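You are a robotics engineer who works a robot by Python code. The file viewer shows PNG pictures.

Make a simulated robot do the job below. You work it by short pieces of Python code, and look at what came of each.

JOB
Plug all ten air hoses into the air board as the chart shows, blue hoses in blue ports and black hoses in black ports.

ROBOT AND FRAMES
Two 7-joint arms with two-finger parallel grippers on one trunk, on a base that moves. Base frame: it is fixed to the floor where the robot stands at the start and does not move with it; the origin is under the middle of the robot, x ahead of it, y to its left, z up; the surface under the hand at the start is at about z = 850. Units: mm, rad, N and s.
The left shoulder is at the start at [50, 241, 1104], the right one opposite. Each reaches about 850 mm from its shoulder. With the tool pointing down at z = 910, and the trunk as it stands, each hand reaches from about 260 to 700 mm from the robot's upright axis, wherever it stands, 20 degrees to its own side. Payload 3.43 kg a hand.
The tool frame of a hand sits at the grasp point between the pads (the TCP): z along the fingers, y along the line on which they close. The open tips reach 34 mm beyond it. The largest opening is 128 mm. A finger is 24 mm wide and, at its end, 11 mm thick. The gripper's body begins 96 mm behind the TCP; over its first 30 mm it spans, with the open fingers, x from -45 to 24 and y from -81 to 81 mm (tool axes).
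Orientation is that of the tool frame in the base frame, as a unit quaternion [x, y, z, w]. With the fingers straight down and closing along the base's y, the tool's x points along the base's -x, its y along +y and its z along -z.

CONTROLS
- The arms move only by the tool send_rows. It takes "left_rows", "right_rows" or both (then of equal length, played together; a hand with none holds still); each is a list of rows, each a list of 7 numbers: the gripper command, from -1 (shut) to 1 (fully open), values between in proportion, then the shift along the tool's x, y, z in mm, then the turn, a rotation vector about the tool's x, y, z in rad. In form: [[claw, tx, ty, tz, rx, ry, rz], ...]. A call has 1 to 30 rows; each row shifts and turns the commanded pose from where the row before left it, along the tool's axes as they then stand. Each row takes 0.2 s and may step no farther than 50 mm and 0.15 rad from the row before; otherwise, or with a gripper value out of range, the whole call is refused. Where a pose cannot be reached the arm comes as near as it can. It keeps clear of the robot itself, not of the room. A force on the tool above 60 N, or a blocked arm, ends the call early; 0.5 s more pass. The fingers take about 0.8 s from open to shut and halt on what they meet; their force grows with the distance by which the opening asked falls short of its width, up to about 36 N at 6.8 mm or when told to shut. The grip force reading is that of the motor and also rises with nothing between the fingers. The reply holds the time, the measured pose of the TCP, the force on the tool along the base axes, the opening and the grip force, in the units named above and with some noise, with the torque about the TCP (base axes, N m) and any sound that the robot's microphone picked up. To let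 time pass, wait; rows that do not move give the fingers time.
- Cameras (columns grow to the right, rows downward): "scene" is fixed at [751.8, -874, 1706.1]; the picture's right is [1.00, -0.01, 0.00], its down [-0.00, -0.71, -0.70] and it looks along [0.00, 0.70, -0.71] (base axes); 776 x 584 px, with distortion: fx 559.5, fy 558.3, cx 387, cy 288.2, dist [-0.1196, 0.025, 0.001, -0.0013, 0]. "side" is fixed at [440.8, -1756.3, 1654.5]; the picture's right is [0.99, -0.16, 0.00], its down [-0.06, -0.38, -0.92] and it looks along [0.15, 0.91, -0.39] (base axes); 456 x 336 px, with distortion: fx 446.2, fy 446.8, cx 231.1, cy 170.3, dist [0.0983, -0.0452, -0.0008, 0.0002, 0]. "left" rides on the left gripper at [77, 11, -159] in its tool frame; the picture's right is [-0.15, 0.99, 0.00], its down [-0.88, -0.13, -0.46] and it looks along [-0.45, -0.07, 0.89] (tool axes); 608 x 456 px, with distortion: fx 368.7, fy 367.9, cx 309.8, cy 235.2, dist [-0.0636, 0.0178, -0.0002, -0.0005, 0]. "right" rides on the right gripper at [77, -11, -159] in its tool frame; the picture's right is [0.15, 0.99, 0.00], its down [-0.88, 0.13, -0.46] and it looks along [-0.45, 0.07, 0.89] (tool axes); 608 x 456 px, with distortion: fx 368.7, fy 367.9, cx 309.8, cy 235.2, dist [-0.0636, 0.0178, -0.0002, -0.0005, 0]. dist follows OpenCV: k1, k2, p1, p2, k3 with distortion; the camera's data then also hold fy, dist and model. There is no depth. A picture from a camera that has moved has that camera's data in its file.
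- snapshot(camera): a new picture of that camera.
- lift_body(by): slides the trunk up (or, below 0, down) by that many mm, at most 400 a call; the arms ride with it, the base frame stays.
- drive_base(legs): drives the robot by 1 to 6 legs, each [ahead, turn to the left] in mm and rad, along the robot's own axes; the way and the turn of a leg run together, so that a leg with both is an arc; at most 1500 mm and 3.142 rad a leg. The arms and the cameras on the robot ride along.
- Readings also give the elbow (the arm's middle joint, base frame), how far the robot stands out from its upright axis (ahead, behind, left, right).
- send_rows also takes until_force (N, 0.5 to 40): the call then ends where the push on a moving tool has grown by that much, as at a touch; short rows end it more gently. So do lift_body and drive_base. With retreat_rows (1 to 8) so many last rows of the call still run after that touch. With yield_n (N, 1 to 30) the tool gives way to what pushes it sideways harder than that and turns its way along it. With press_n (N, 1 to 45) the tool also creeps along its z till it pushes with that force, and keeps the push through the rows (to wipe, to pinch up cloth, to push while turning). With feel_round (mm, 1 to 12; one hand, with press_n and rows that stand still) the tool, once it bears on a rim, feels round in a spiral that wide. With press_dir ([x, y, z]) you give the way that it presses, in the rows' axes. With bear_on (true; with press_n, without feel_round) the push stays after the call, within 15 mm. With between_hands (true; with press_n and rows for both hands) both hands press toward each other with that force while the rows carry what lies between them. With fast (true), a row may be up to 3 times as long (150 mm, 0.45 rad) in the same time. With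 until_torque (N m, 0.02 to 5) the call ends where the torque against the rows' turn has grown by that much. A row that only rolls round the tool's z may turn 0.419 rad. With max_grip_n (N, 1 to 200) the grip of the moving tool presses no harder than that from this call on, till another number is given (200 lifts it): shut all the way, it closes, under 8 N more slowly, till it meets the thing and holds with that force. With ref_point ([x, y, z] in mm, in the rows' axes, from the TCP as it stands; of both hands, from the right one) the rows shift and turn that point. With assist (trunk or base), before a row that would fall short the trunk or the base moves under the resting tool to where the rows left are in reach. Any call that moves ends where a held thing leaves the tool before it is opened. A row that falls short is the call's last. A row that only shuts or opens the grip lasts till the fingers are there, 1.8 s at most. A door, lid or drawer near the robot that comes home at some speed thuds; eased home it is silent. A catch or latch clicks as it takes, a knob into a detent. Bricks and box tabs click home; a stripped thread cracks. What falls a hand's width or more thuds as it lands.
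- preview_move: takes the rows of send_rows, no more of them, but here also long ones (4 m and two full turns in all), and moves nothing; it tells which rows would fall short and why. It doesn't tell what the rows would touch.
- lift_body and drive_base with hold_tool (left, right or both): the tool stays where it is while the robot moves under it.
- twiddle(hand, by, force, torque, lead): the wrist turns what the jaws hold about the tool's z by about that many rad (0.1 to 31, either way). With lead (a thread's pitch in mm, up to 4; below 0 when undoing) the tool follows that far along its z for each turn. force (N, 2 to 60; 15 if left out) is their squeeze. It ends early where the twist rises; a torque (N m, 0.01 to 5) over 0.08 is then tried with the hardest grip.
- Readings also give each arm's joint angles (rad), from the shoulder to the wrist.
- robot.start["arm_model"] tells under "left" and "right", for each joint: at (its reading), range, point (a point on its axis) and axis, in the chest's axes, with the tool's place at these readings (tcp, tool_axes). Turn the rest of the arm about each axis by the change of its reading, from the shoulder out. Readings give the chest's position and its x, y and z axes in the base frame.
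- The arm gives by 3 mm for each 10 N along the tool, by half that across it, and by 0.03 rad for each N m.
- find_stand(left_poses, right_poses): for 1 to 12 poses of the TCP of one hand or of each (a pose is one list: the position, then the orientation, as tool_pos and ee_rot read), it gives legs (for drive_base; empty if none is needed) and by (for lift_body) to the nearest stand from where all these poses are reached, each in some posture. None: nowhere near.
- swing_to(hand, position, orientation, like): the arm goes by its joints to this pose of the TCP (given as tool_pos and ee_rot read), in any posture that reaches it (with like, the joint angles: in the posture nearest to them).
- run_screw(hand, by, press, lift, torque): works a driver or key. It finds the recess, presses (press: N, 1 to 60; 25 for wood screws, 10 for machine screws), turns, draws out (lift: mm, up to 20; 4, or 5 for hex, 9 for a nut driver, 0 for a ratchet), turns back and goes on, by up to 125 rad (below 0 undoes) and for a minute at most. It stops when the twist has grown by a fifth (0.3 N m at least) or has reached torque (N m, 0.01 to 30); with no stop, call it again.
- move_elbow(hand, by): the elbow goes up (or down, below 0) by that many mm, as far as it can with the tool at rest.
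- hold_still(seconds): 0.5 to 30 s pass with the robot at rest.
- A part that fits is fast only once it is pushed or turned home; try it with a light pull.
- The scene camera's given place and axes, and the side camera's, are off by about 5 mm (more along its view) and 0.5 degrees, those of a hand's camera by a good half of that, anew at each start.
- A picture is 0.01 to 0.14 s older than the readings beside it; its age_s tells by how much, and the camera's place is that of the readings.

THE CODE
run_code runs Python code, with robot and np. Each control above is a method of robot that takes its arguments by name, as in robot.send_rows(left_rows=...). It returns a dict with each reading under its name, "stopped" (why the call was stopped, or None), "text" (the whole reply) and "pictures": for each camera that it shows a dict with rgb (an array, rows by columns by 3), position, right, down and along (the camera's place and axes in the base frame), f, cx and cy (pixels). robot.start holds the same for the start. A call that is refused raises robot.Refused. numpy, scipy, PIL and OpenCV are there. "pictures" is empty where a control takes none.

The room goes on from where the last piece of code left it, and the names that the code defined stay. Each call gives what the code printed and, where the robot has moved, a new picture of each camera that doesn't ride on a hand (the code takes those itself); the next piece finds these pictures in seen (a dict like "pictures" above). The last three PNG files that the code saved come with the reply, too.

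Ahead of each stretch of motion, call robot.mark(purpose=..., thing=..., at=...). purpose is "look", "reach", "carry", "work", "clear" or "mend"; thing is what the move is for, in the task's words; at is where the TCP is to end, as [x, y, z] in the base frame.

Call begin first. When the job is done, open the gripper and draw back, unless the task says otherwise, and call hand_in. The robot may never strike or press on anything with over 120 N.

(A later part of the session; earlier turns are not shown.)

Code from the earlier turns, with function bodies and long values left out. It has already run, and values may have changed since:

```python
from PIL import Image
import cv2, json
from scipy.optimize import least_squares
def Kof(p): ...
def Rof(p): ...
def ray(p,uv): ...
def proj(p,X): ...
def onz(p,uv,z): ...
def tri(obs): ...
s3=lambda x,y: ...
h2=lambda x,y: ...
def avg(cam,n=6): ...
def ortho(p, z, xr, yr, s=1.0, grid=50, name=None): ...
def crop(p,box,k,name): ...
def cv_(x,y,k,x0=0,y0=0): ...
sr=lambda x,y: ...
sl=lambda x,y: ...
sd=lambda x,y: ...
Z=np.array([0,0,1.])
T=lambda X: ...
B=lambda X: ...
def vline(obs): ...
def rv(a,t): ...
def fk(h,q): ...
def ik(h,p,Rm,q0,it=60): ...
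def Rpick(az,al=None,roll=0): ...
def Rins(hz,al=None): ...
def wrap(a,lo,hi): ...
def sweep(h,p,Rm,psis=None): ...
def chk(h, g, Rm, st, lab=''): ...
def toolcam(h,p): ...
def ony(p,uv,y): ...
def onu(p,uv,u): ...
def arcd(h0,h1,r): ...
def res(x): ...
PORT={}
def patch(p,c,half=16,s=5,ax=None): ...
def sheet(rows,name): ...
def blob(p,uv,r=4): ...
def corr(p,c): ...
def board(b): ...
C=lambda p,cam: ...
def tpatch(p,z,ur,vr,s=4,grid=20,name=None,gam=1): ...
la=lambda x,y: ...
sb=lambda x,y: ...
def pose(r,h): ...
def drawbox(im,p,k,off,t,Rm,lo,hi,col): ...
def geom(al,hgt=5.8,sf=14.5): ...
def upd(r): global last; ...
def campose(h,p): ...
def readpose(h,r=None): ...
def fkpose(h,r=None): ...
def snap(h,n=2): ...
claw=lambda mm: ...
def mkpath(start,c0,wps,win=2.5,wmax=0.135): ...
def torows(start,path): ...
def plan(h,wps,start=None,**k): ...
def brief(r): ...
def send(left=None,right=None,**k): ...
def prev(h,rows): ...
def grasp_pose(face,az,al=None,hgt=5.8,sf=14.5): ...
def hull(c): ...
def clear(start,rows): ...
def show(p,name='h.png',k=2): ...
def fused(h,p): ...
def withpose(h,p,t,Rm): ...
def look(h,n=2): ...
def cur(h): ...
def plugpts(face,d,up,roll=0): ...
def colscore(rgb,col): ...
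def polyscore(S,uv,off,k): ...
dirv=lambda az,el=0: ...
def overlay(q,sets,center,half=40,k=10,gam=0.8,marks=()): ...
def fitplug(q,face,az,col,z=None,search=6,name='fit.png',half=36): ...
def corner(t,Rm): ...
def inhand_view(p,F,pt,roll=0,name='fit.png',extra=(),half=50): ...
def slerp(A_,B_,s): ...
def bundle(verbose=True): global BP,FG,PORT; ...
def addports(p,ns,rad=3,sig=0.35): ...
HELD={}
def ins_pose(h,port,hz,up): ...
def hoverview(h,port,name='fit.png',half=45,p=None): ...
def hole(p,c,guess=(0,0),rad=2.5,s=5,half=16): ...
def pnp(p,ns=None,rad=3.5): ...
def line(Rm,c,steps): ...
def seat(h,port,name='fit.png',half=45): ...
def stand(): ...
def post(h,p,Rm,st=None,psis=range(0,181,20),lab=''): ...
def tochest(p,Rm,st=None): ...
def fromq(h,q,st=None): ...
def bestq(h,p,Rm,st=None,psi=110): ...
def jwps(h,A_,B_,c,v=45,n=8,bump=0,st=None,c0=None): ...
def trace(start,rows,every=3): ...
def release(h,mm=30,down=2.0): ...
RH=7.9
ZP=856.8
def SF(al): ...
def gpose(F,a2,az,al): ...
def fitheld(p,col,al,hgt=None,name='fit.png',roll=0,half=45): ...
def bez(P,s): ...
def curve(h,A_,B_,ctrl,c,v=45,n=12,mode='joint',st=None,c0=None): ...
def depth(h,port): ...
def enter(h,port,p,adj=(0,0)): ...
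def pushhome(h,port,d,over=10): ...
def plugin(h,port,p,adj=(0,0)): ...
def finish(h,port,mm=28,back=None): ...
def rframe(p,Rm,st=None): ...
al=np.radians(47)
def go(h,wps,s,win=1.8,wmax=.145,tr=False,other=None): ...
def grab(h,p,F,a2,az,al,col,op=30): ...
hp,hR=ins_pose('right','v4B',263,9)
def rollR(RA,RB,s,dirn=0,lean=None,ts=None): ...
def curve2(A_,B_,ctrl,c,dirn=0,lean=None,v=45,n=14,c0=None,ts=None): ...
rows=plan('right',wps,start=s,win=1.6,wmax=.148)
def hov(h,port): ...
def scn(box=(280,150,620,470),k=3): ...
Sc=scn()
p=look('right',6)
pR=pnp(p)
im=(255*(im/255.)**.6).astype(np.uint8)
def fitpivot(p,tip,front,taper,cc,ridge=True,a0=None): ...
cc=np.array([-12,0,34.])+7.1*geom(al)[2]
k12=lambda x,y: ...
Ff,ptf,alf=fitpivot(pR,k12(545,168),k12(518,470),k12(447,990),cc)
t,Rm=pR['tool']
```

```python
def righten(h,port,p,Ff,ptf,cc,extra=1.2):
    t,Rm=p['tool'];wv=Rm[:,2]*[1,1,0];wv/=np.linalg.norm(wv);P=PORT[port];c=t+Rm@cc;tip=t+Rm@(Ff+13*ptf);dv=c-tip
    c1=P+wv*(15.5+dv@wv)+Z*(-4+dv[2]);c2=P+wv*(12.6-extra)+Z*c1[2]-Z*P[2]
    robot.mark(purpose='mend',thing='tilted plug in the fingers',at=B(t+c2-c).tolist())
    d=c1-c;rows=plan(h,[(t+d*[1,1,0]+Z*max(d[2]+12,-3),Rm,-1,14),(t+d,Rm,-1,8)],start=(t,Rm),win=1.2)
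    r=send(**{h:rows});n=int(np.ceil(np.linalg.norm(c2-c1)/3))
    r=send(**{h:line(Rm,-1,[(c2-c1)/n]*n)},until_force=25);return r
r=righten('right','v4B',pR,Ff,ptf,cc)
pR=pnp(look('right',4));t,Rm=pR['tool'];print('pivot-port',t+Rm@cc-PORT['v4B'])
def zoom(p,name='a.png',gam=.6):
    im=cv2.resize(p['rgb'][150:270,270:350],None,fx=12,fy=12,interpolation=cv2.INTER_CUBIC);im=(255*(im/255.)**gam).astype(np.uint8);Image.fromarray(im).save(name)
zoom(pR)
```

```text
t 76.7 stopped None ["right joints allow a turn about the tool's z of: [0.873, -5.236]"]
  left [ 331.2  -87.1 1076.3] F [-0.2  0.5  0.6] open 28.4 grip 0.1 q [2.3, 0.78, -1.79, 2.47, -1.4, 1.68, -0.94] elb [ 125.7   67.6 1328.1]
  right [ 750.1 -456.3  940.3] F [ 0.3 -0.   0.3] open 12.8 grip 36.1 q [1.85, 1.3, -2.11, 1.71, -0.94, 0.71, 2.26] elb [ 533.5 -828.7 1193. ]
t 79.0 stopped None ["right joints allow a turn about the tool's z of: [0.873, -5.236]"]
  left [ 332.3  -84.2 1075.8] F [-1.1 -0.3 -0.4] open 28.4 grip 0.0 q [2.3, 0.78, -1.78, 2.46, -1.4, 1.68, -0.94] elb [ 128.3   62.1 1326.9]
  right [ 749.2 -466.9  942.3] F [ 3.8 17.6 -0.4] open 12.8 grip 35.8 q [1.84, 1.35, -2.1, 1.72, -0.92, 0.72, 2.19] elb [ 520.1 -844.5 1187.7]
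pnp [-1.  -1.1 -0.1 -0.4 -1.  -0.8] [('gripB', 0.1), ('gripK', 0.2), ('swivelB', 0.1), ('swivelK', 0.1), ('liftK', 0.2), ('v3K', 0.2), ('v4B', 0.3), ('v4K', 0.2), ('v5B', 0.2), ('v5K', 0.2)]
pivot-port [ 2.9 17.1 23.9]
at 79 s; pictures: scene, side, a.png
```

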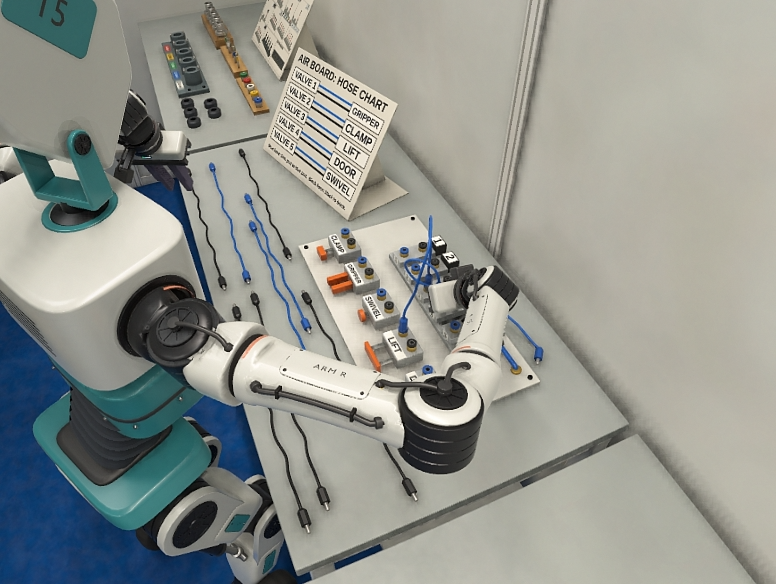

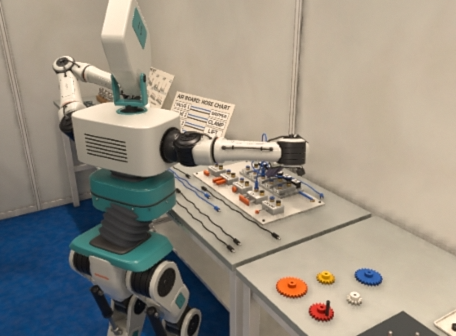

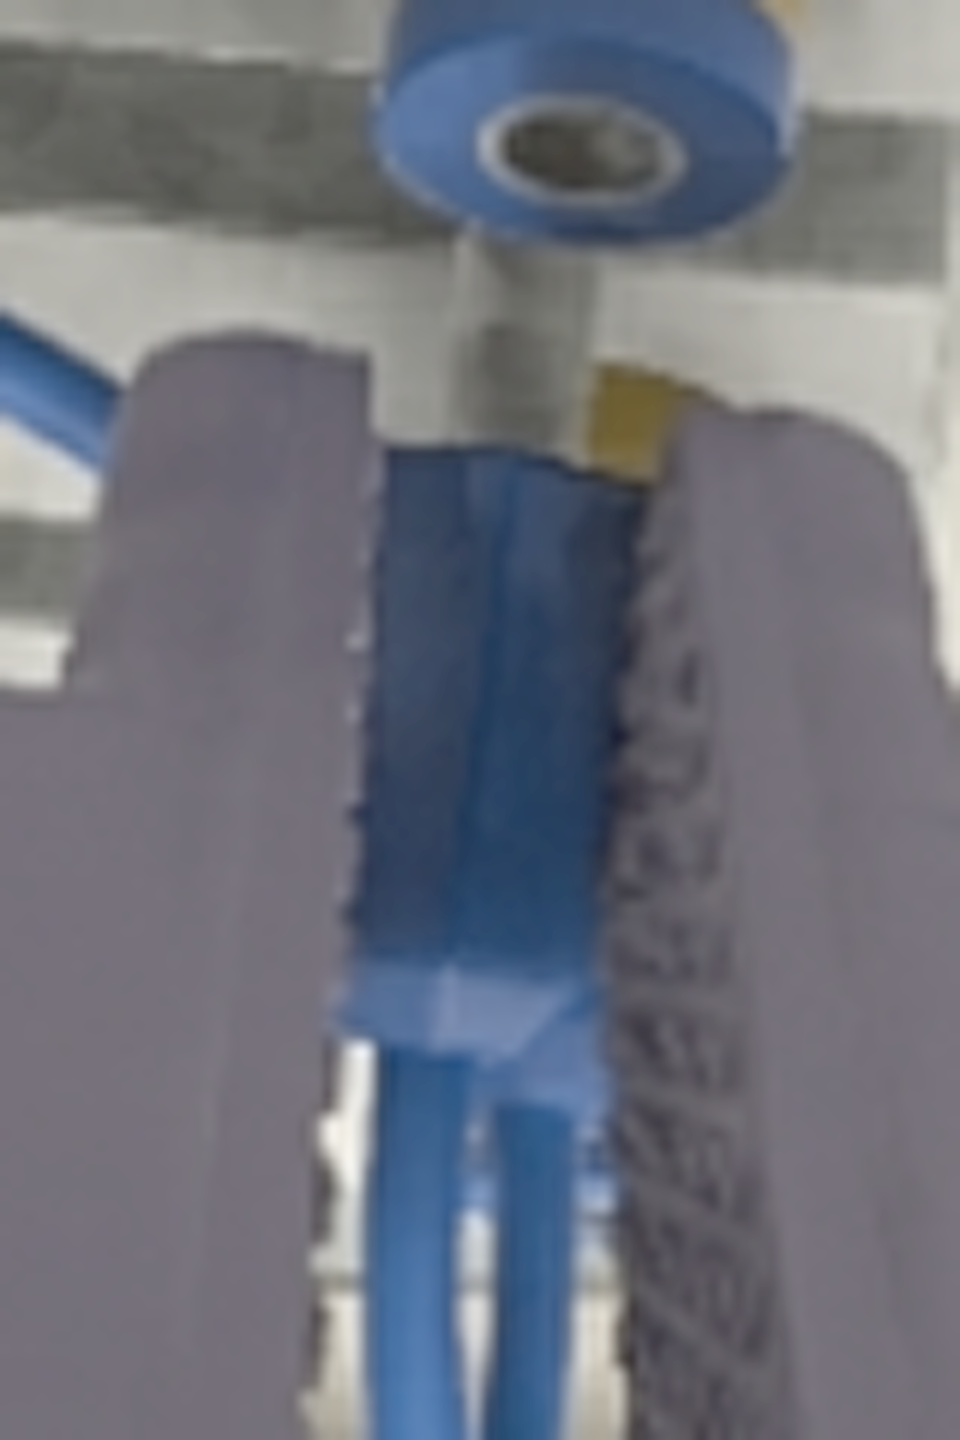

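```python
wv=Rm[:,2]*[1,1,0];wv/=np.linalg.norm(wv)
r=send(right=line(Rm,-1,[-wv*2.3-Z*.6]*2),until_force=15)
pR=pnp(look('right',4));t,Rm=pR['tool'];print('pivot-port',t+Rm@cc-PORT['v4B'],Rm@geom(al)[1]*100);zoom(pR)
```

```text
t 80.2 stopped None ["right joints allow a turn about the tool's z of: [0.873, -5.236]"]
  left [ 333.   -86.3 1076.1] F [-0.3  0.8  0.7] open 28.4 grip 0.1 q [2.3, 0.78, -1.79, 2.47, -1.4, 1.68, -0.94] elb [ 126.1   65.9 1325.2]
  right [ 746.8 -477.1  941.7] F [1.2 8.4 2.9] open 12.7 grip 35.1 q [1.84, 1.36, -2.1, 1.72, -0.92, 0.74, 2.19] elb [ 519.7 -842.2 1185.9]
pnp [-0.6  0.3  0.2  0.8 -2.3 -0. ] [('gripB', 0.3), ('gripK', 0.2), ('swivelB', 0.1), ('swivelK', 0.1), ('liftK', 0.3), ('v3K', 0.1), ('v4B', 0.2), ('v4K', 0.3), ('v5B', 0.2), ('v5K', 0.2)]
pivot-port [ 2.1 10.1 22.4] [   0.2    2.2 -100. ]
at 80 s; pictures: scene, side, a.png
```

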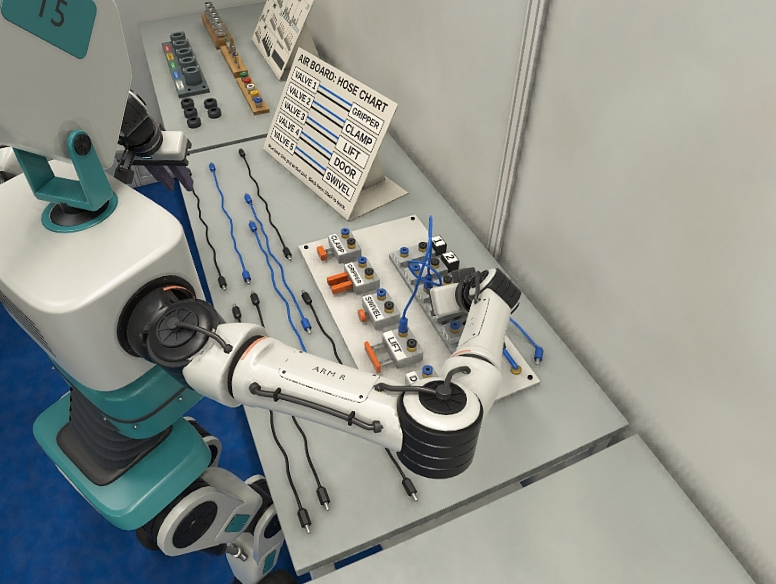

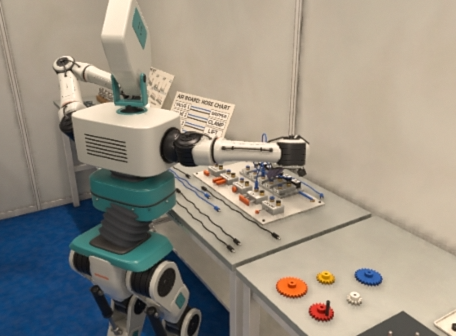

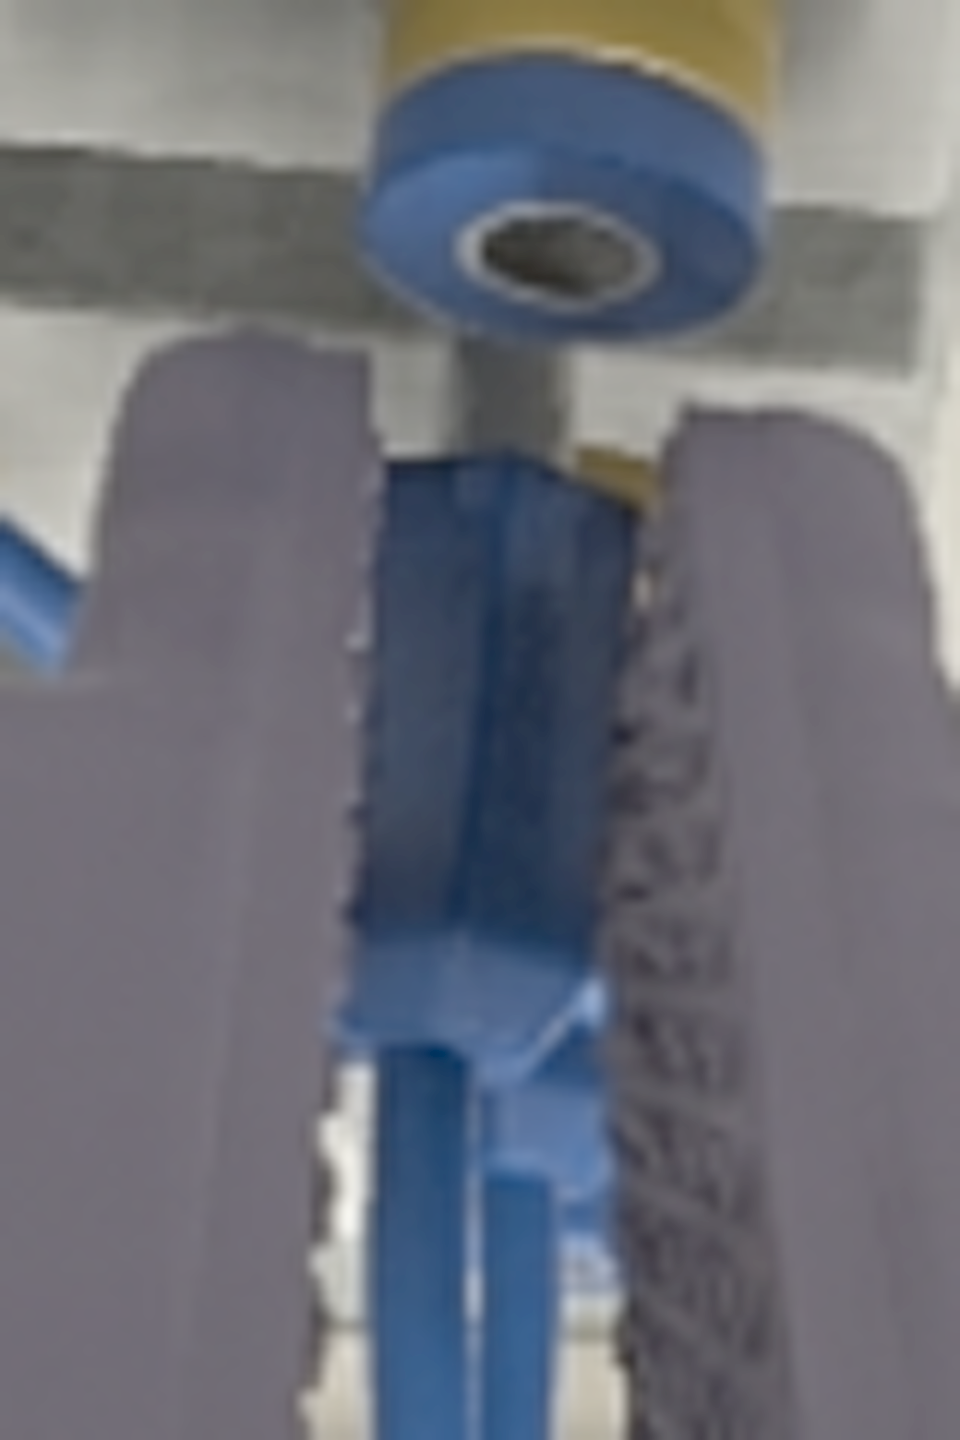

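```python
P=PORT['v4B'];yv=np.cross(Z,wv);c=t+Rm@cc;lat=(c-P)@yv-0.3
contact=(P+yv*lat+wv*np.sqrt(12.55**2-lat**2)-t)@Rm;print('axis point in tool',contact,np.degrees(np.arctan2(*(contact-cc)[[2,0]])))
# commanded pose is about 2.5 mm nearer the collar than the measured one
st_=[wv*3.5,wv*1+Z*6,Z*7-wv*2-yv*lat*.3,Z*2-wv*5.5-yv*lat*.4,-wv*5.5-yv*lat*.3]
r=send(right=line(Rm,-1,st_))
pR=pnp(look('right',4));t,Rm=pR['tool'];print('pivot-port',t+Rm@cc-PORT['v4B'],Rm@geom(al)[1]*100);zoom(pR)
```

```text
axis point in tool [ 7.2 -0.3 46.7] 51.400333648138286
t 81.6 stopped None ["right joints allow a turn about the tool's z of: [0.873, -5.236]"]
  left [ 333.   -86.6 1076.4] F [-0.6  0.1  0. ] open 28.4 grip 0.0 q [2.3, 0.78, -1.79, 2.47, -1.4, 1.68, -0.94] elb [ 126.1   65.9 1325.2]
  right [ 746.2 -488.1  952. ] F [ 0.2 -0.3 -0.3] open 12.5 grip 35.8 q [1.88, 1.39, -2.08, 1.73, -0.96, 0.8, 2.23] elb [ 513.7 -854.4 1185.9]
pnp [-0.8  0.1  0.2  0.3 -1.   0.3] [('gripB', 0.1), ('swivelB', 0.1), ('swivelK', 0.0), ('liftK', 0.2), ('v4B', 0.1), ('v4K', 0.1), ('v5B', 0.2), ('v5K', 0.1)]
pivot-port [ 0.6 -1.6 32.8] [  -0.4    0.4 -100. ]
at 82 s; pictures: scene, side, a.png
```

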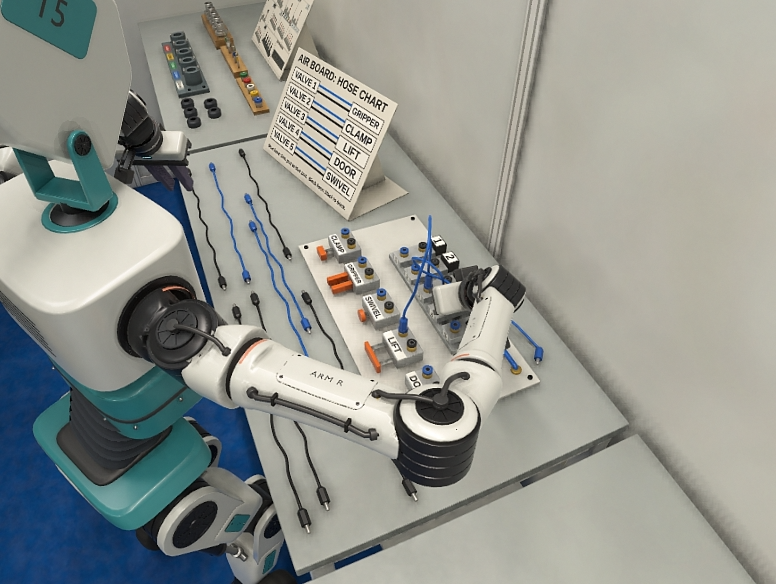

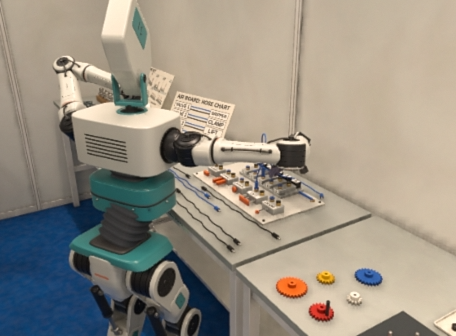

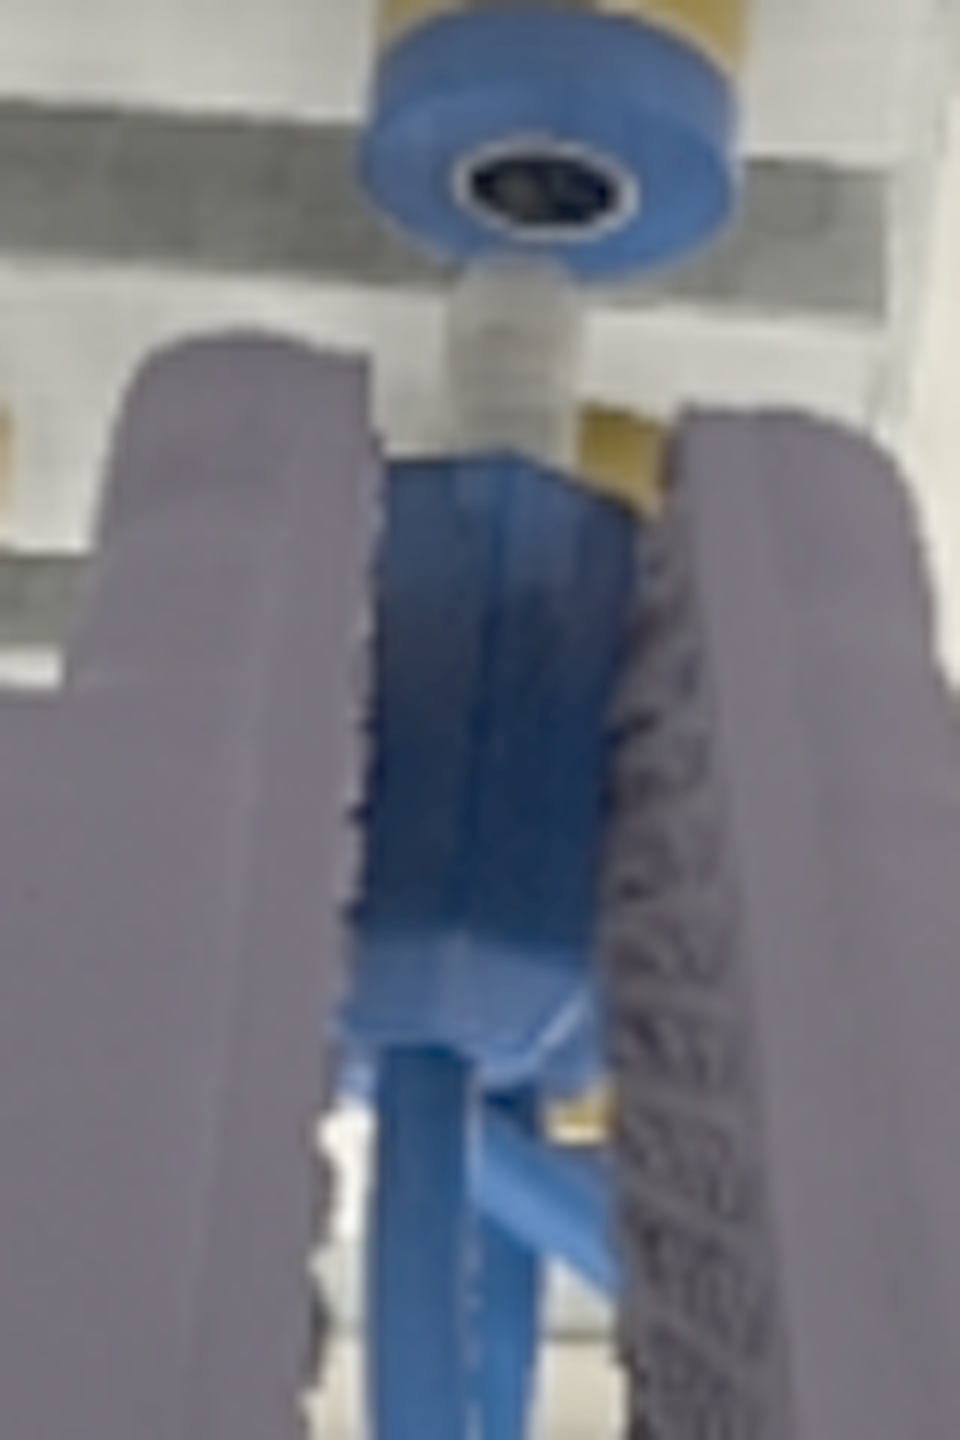

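```python
Ff,ptf,alf=fitpivot(pR,k12(522,250),k12(505,452),k12(462,927),contact,a0=47)
Ff2,ptf2,alf2=fitpivot(pR,k12(522,250),k12(505,452),k12(462,927),cc,a0=47)
HELD['right']=(Ff,ptf,alf);hoverview('right','v4B',p=pR);
```

```text
F [ 2.  -0.2 42.3] alpha 42.4 pivot to face -6.9 res [-0.4  0.   0.9 -0.8  0.2]
F [ 3.  -0.3 39. ] alpha 44.0 pivot to face 13.9 res [-0.7  0.   1.3 -1.1  0.3]
port seen-model [ 0.1 -0.1  0. ] score 56 tip-port(model) [ 0.8 -0.   4.3] axis [ -1.4  -7.7 -99.7]
at 82 s; pictures: fit.png
```

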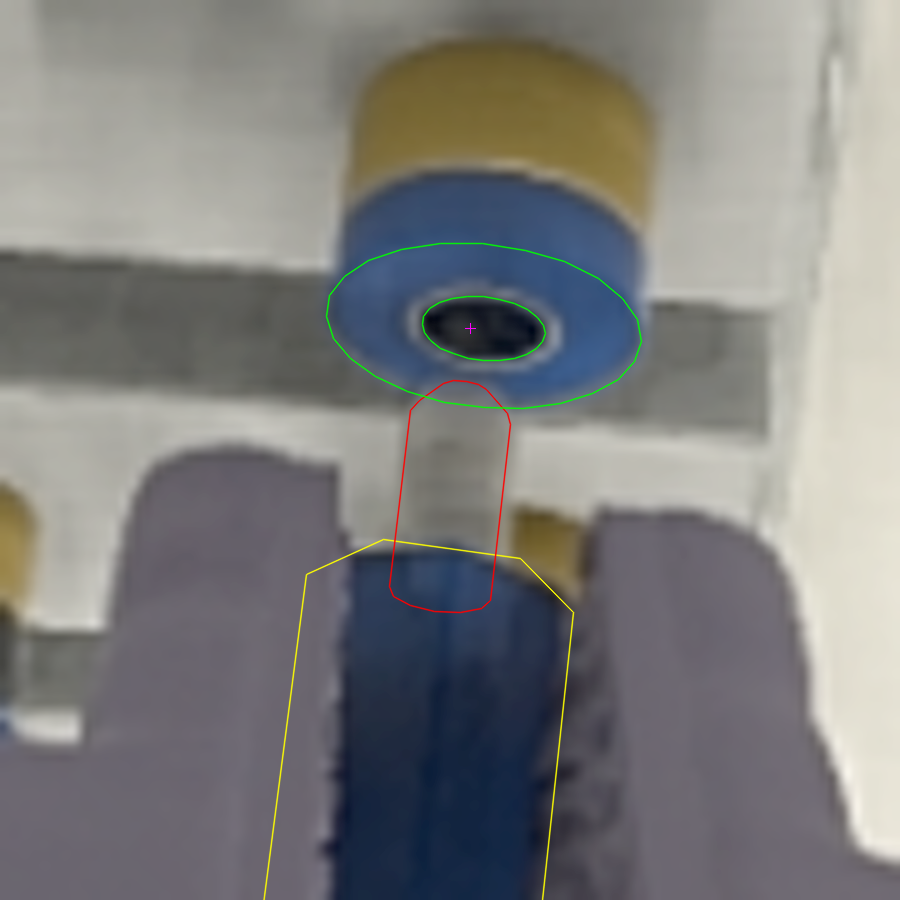

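```python
a_=np.radians(45);tipT=Ff+13*ptf;pt_=np.array([np.cos(a_),0,np.sin(a_)]);HELD['right']=(tipT-13*pt_+[.3,0,-.3],pt_,a_)
def pushhome(h,port,d,over=8):
    Rm=readpose(h)[1];L_=min(13+d[2],6)+over+2;n=int(np.ceil(L_/2.5))
    r=send(**{h:line(Rm,-1,[[0,0,-L_/n]]*n)},until_force=27)
    d=depth(h,port);print('tip-port',d,'heard',r.get('heard'));return r,d
r,d=plugin('right','v4B',pR);p2,_=seat('right','v4B')
```

```text
t 83.4 stopped None ["right joints allow a turn about the tool's z of: [0.873, -5.236]"]
  left [ 332.7  -86.7 1076.3] F [-0.3 -0.6 -0.1] open 28.4 grip 0.1 q [2.3, 0.78, -1.79, 2.47, -1.4, 1.68, -0.94] elb [ 126.1   65.9 1325.2]
  right [ 744.4 -488.3  942.1] F [1.9 0.4 2.8] open 12.5 grip 35.7 q [1.85, 1.4, -2.09, 1.73, -0.95, 0.76, 2.2] elb [ 513.6 -852.1 1185. ]
tip-port [ 0.5 -1.  -6. ]
t 85.0 stopped None ["right joints allow a turn about the tool's z of: [0.873, -5.236]", 'heard: snap']
  left [ 330.3  -86.  1077.1] F [-0.4  0.3  0.8] open 28.4 grip 0.0 q [2.3, 0.78, -1.79, 2.47, -1.4, 1.68, -0.94] elb [ 126.1   65.9 1325.2]
  right [ 744.6 -489.1  933.9] F [-2.7 -5.7 17.7] open 12.5 grip 35.5 q [1.81, 1.39, -2.08, 1.72, -0.91, 0.74, 2.15] elb [ 515.  -851.3 1183. ]
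tip-port [  1.1  -0.4 -13.2] heard snap
pnp [-1.3 -0.2 -0.2  0.2 -1.2  1.1] [('gripB', 0.0), ('swivelB', 0.1), ('swivelK', 0.0), ('liftK', 0.3), ('v3K', 0.6), ('v4K', 0.2), ('v5B', 0.2), ('v5K', 0.1)]
face-port [ 0.  -0.9 -0.4]
at 85 s; pictures: scene, side, fit.png
```

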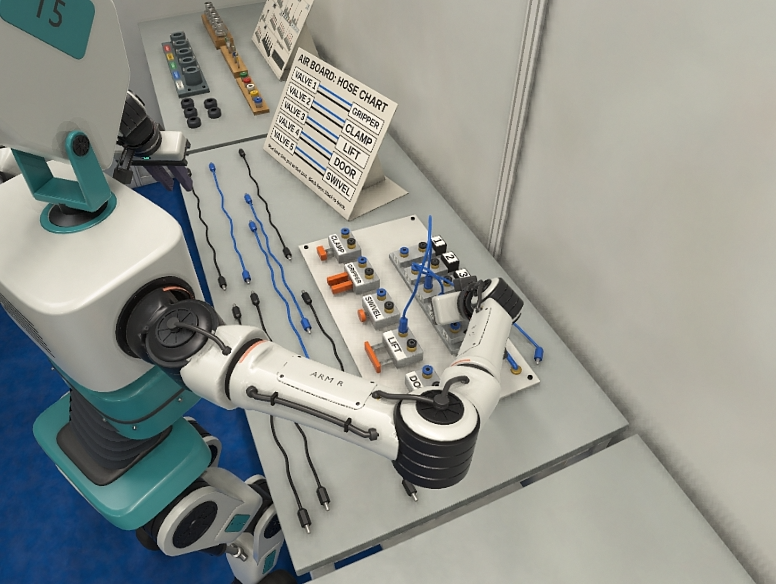

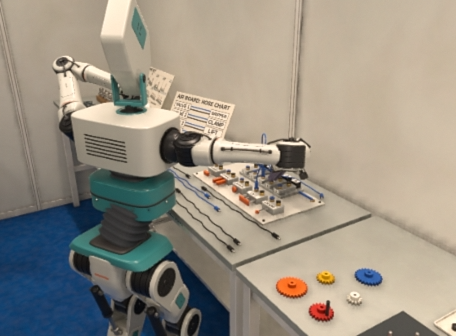

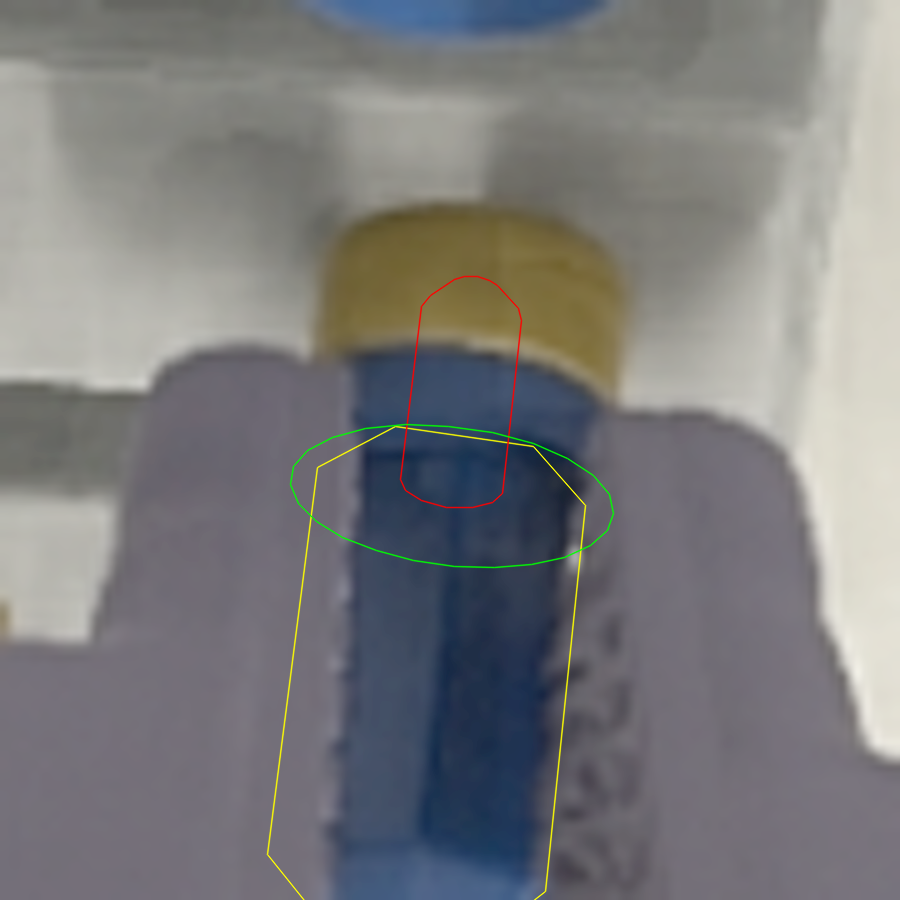

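```python
finish('right','v4B',28)
s=cur('right');tg=s[0]-s[1][:,2]*70+Z*35
r=go('right',[(s[0]-s[1][:,2]*40,s[1],claw(28),28),(tg,s[1],claw(28),35)],s)
Sc=scn((370,190,600,420),4);pR=look('right');show(pR);tpatch(Sc,ZP,(780,950),(-720,-520),5,10,'t.png');
```

```text
t 85.6 stopped None ["right joints allow a turn about the tool's z of: [0.873, -5.236]"]
  left [ 331.9  -85.4 1076.6] F [-0.3 -0.5 -1. ] open 28.4 grip 0.1 q [2.3, 0.78, -1.78, 2.47, -1.4, 1.68, -0.94] elb [ 123.8   65.3 1328.6]
  right [ 744.9 -488.7  934.4] F [-0.2  0.2  1.8] open 12.5 grip 35.8 q [1.83, 1.39, -2.08, 1.72, -0.94, 0.75, 2.18] elb [ 516.1 -850.4 1184.6]
pull 1.8 tip-port [  1.2   0.  -12.7]
t 86.4 stopped None ["right joints allow a turn about the tool's z of: [0.873, -5.236]"]
  left [ 332.1  -85.4 1077. ] F [ 0.9 -0.3 -0.2] open 28.4 grip 0.0 q [2.3, 0.78, -1.78, 2.47, -1.4, 1.68, -0.94] elb [ 123.8   65.3 1328.6]
  right [ 744.6 -488.7  933.5] F [-0.7  0.2 -1.3] open 28.5 grip 0.1 q [1.83, 1.39, -2.09, 1.72, -0.95, 0.76, 2.19] elb [ 512.8 -847.6 1184.8]
max u 799 min z 905.3 chart 338
5 rows: every row is in reach
t 87.8 stopped None ["right joints allow a turn about the tool's z of: [0.698, -5.236]"]
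  left [ 332.   -85.5 1076.8] F [0.7 0.8 0.3] open 28.4 grip 0.1 q [2.3, 0.78, -1.78, 2.47, -1.4, 1.68, -0.94] elb [ 123.8   65.3 1328.6]
  right [ 738.8 -535.6 1020.6] F [ 0.4 -0.7  0. ] open 28.5 grip 0.1 q [1.98, 1.54, -1.93, 1.74, -1.0, 1.08, 2.29] elb [ 479.2 -875.7 1180.9]
at 88 s; pictures: scene, side, s.png, h.png, t.png
```

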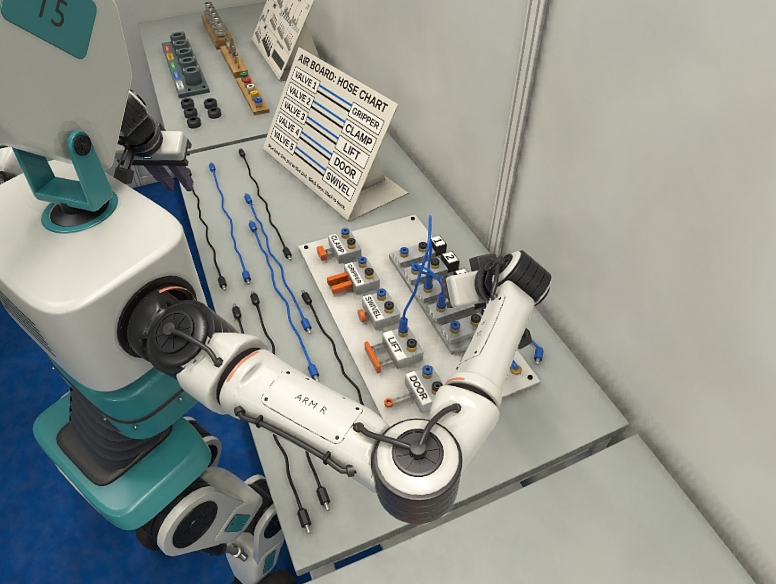

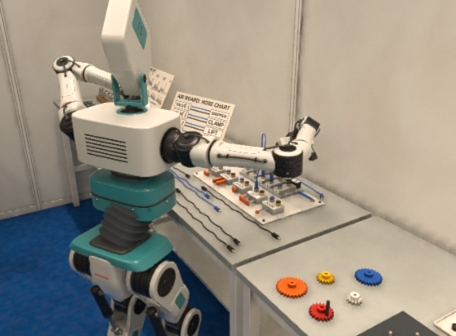

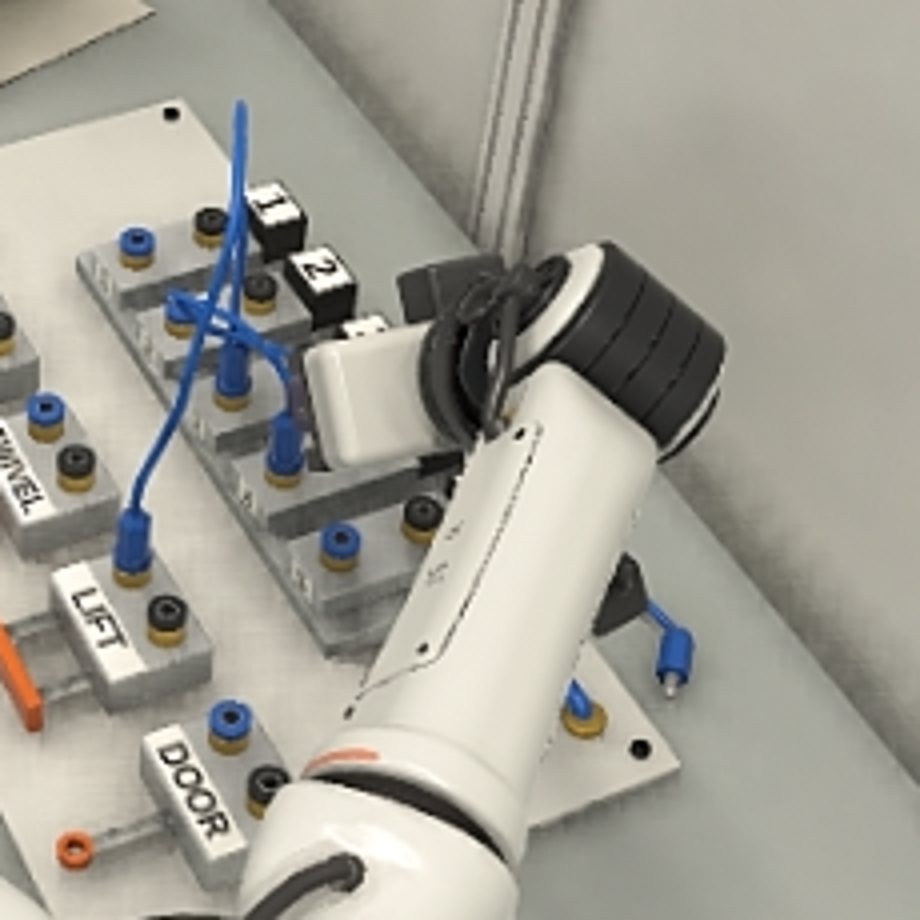

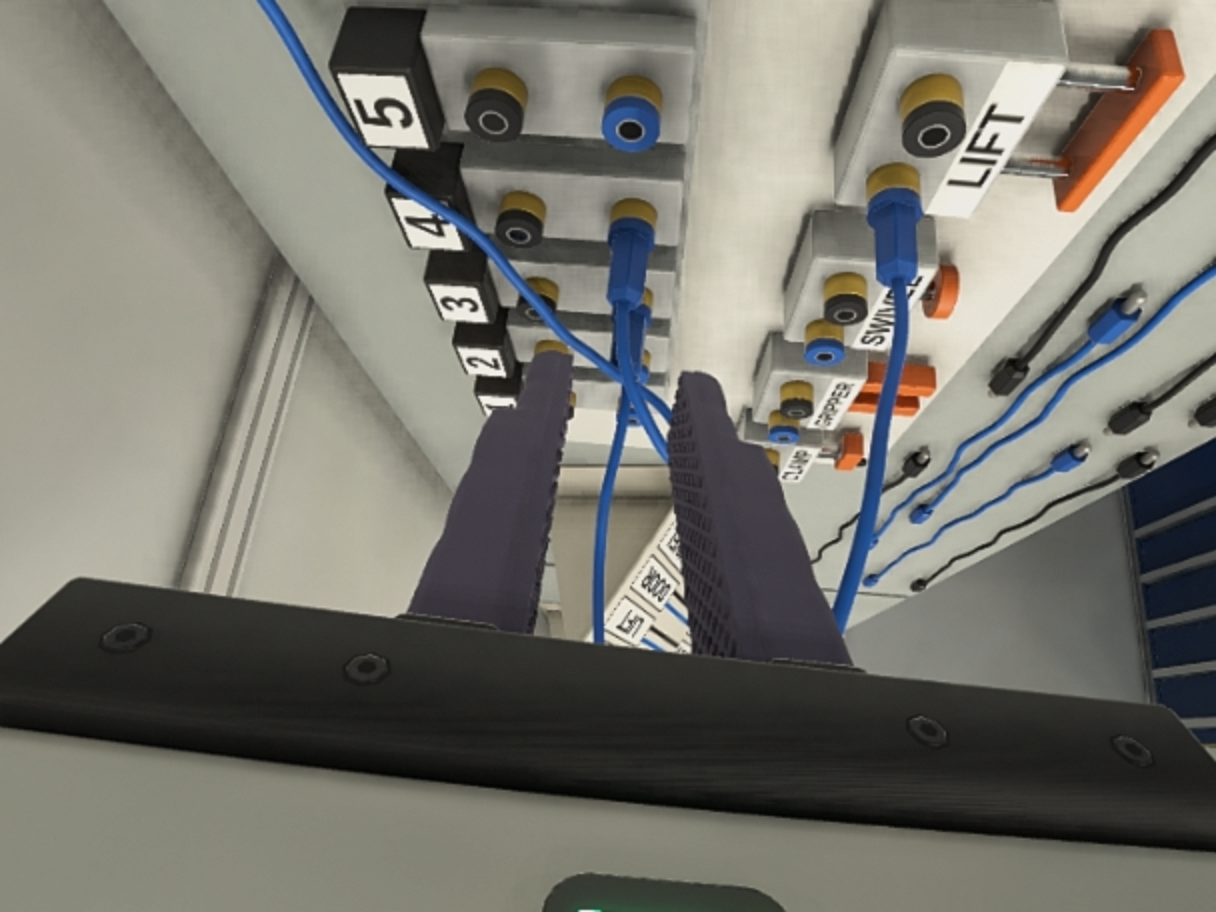

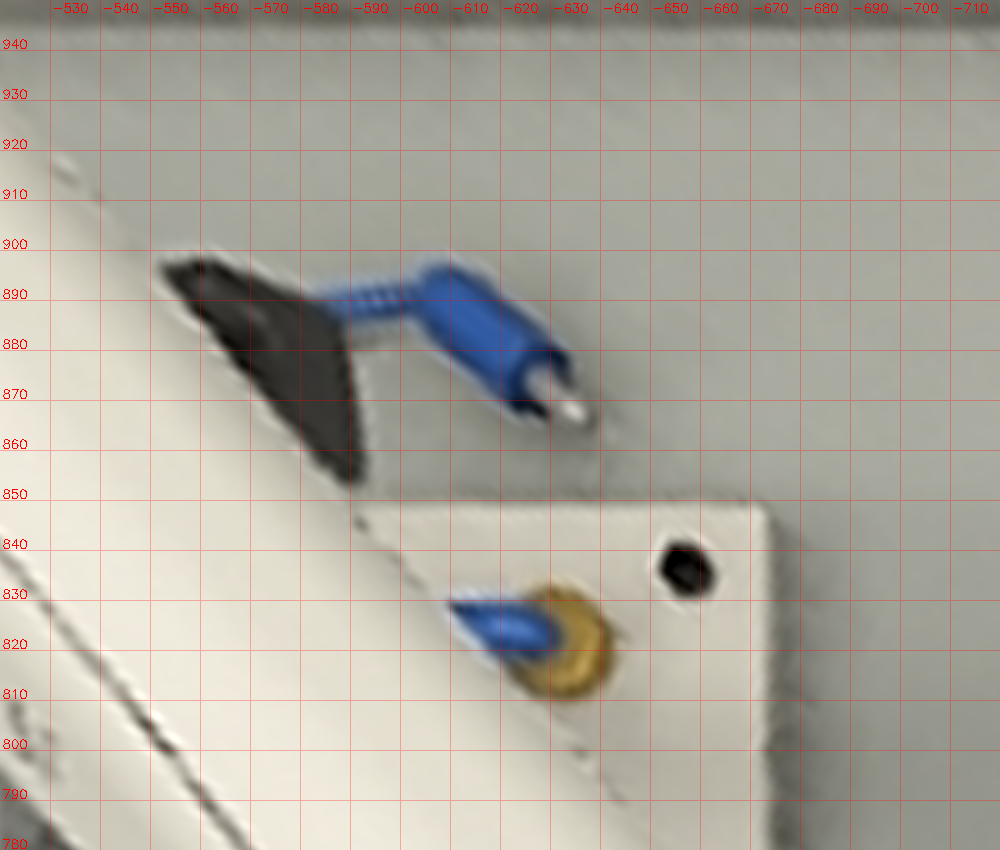

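```python
al=np.radians(45);F,a2=fitplug(Sc,(873,-627),236,'B',name=None,half=20)
gp,gR=grasp_pose(np.array([885,-632,ZP]),281,al,7,SF(al));pre=gp+Z*32-gR[:,2]*6
post('right',gp,gR,psis=[100,120])
s=cur('right');B_=(pre+Z*25,gR)
wps=curve2(s,B_,[(790,-590,1050),(880,-630,1000)],claw(44),c0=claw(28))+[(pre,gR,claw(44),22)]
robot.mark(purpose='reach',thing='free end of the second blue air hose',at=B(gp).tolist())
r=go('right',wps,s,tr=True)
pR=look('right');F,a2=fitplug(C(pR,'right'),F,a2,'B');show(pR);Sc=scn((370,190,600,420),4)
```

```text
plug face [ 877.8 -624.4  856.8] az 236.0 score 34
 right d 586
   psi 100 m 0.29 [1.4, 0.52, -1.72, 0.71, -2.16, 1.71, 2.11] elb [ 610.8 -606.8 1125.7]
   psi 120 m 0.40 [1.53, 0.48, -2.11, 0.71, -1.83, 1.6, 2.16] elb [ 613.3 -595.1 1153.3]
max u 929 min z 886.0 chart 290
   3 tip [ 769.8 -548.4 1013.7] wrist [ 739.7 -674.1 1250.8]
   6 tip [ 816.1 -589.8 1013.2] wrist [ 777.6 -616.7 1279.1]
   9 tip [ 856.6 -614.2  985. ] wrist [ 815.3 -540.1 1241.3]
   12 tip [ 880.3 -621.5  935.4] wrist [ 842.2 -455.5 1144.9]
   15 tip [ 882.8 -620.7  894.5] wrist [ 846.4 -433.2 1085.4]
15 rows: every row is in reach
t 91.3 stopped None ["right joints allow a turn about the tool's z of: [0.873, -5.061]"]
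  left [ 332.1  -85.6 1076.8] F [-0.6 -0.4 -0.1] open 28.4 grip 0.1 q [2.31, 0.78, -1.78, 2.46, -1.4, 1.69, -0.94] elb [ 126.    63.1 1329.3]
  right [ 879.3 -596.   919.5] F [-0.5  0.2  0.4] open 43.2 grip 0.1 q [1.65, 0.47, -2.24, 0.76, -1.72, 1.62, 2.16] elb [ 613.6 -594.6 1184.5]
plug face [ 875.7 -626.7  856.8] az 230.3 score 468
at 91 s; pictures: scene, side, fit.png, h.png, s.png
```

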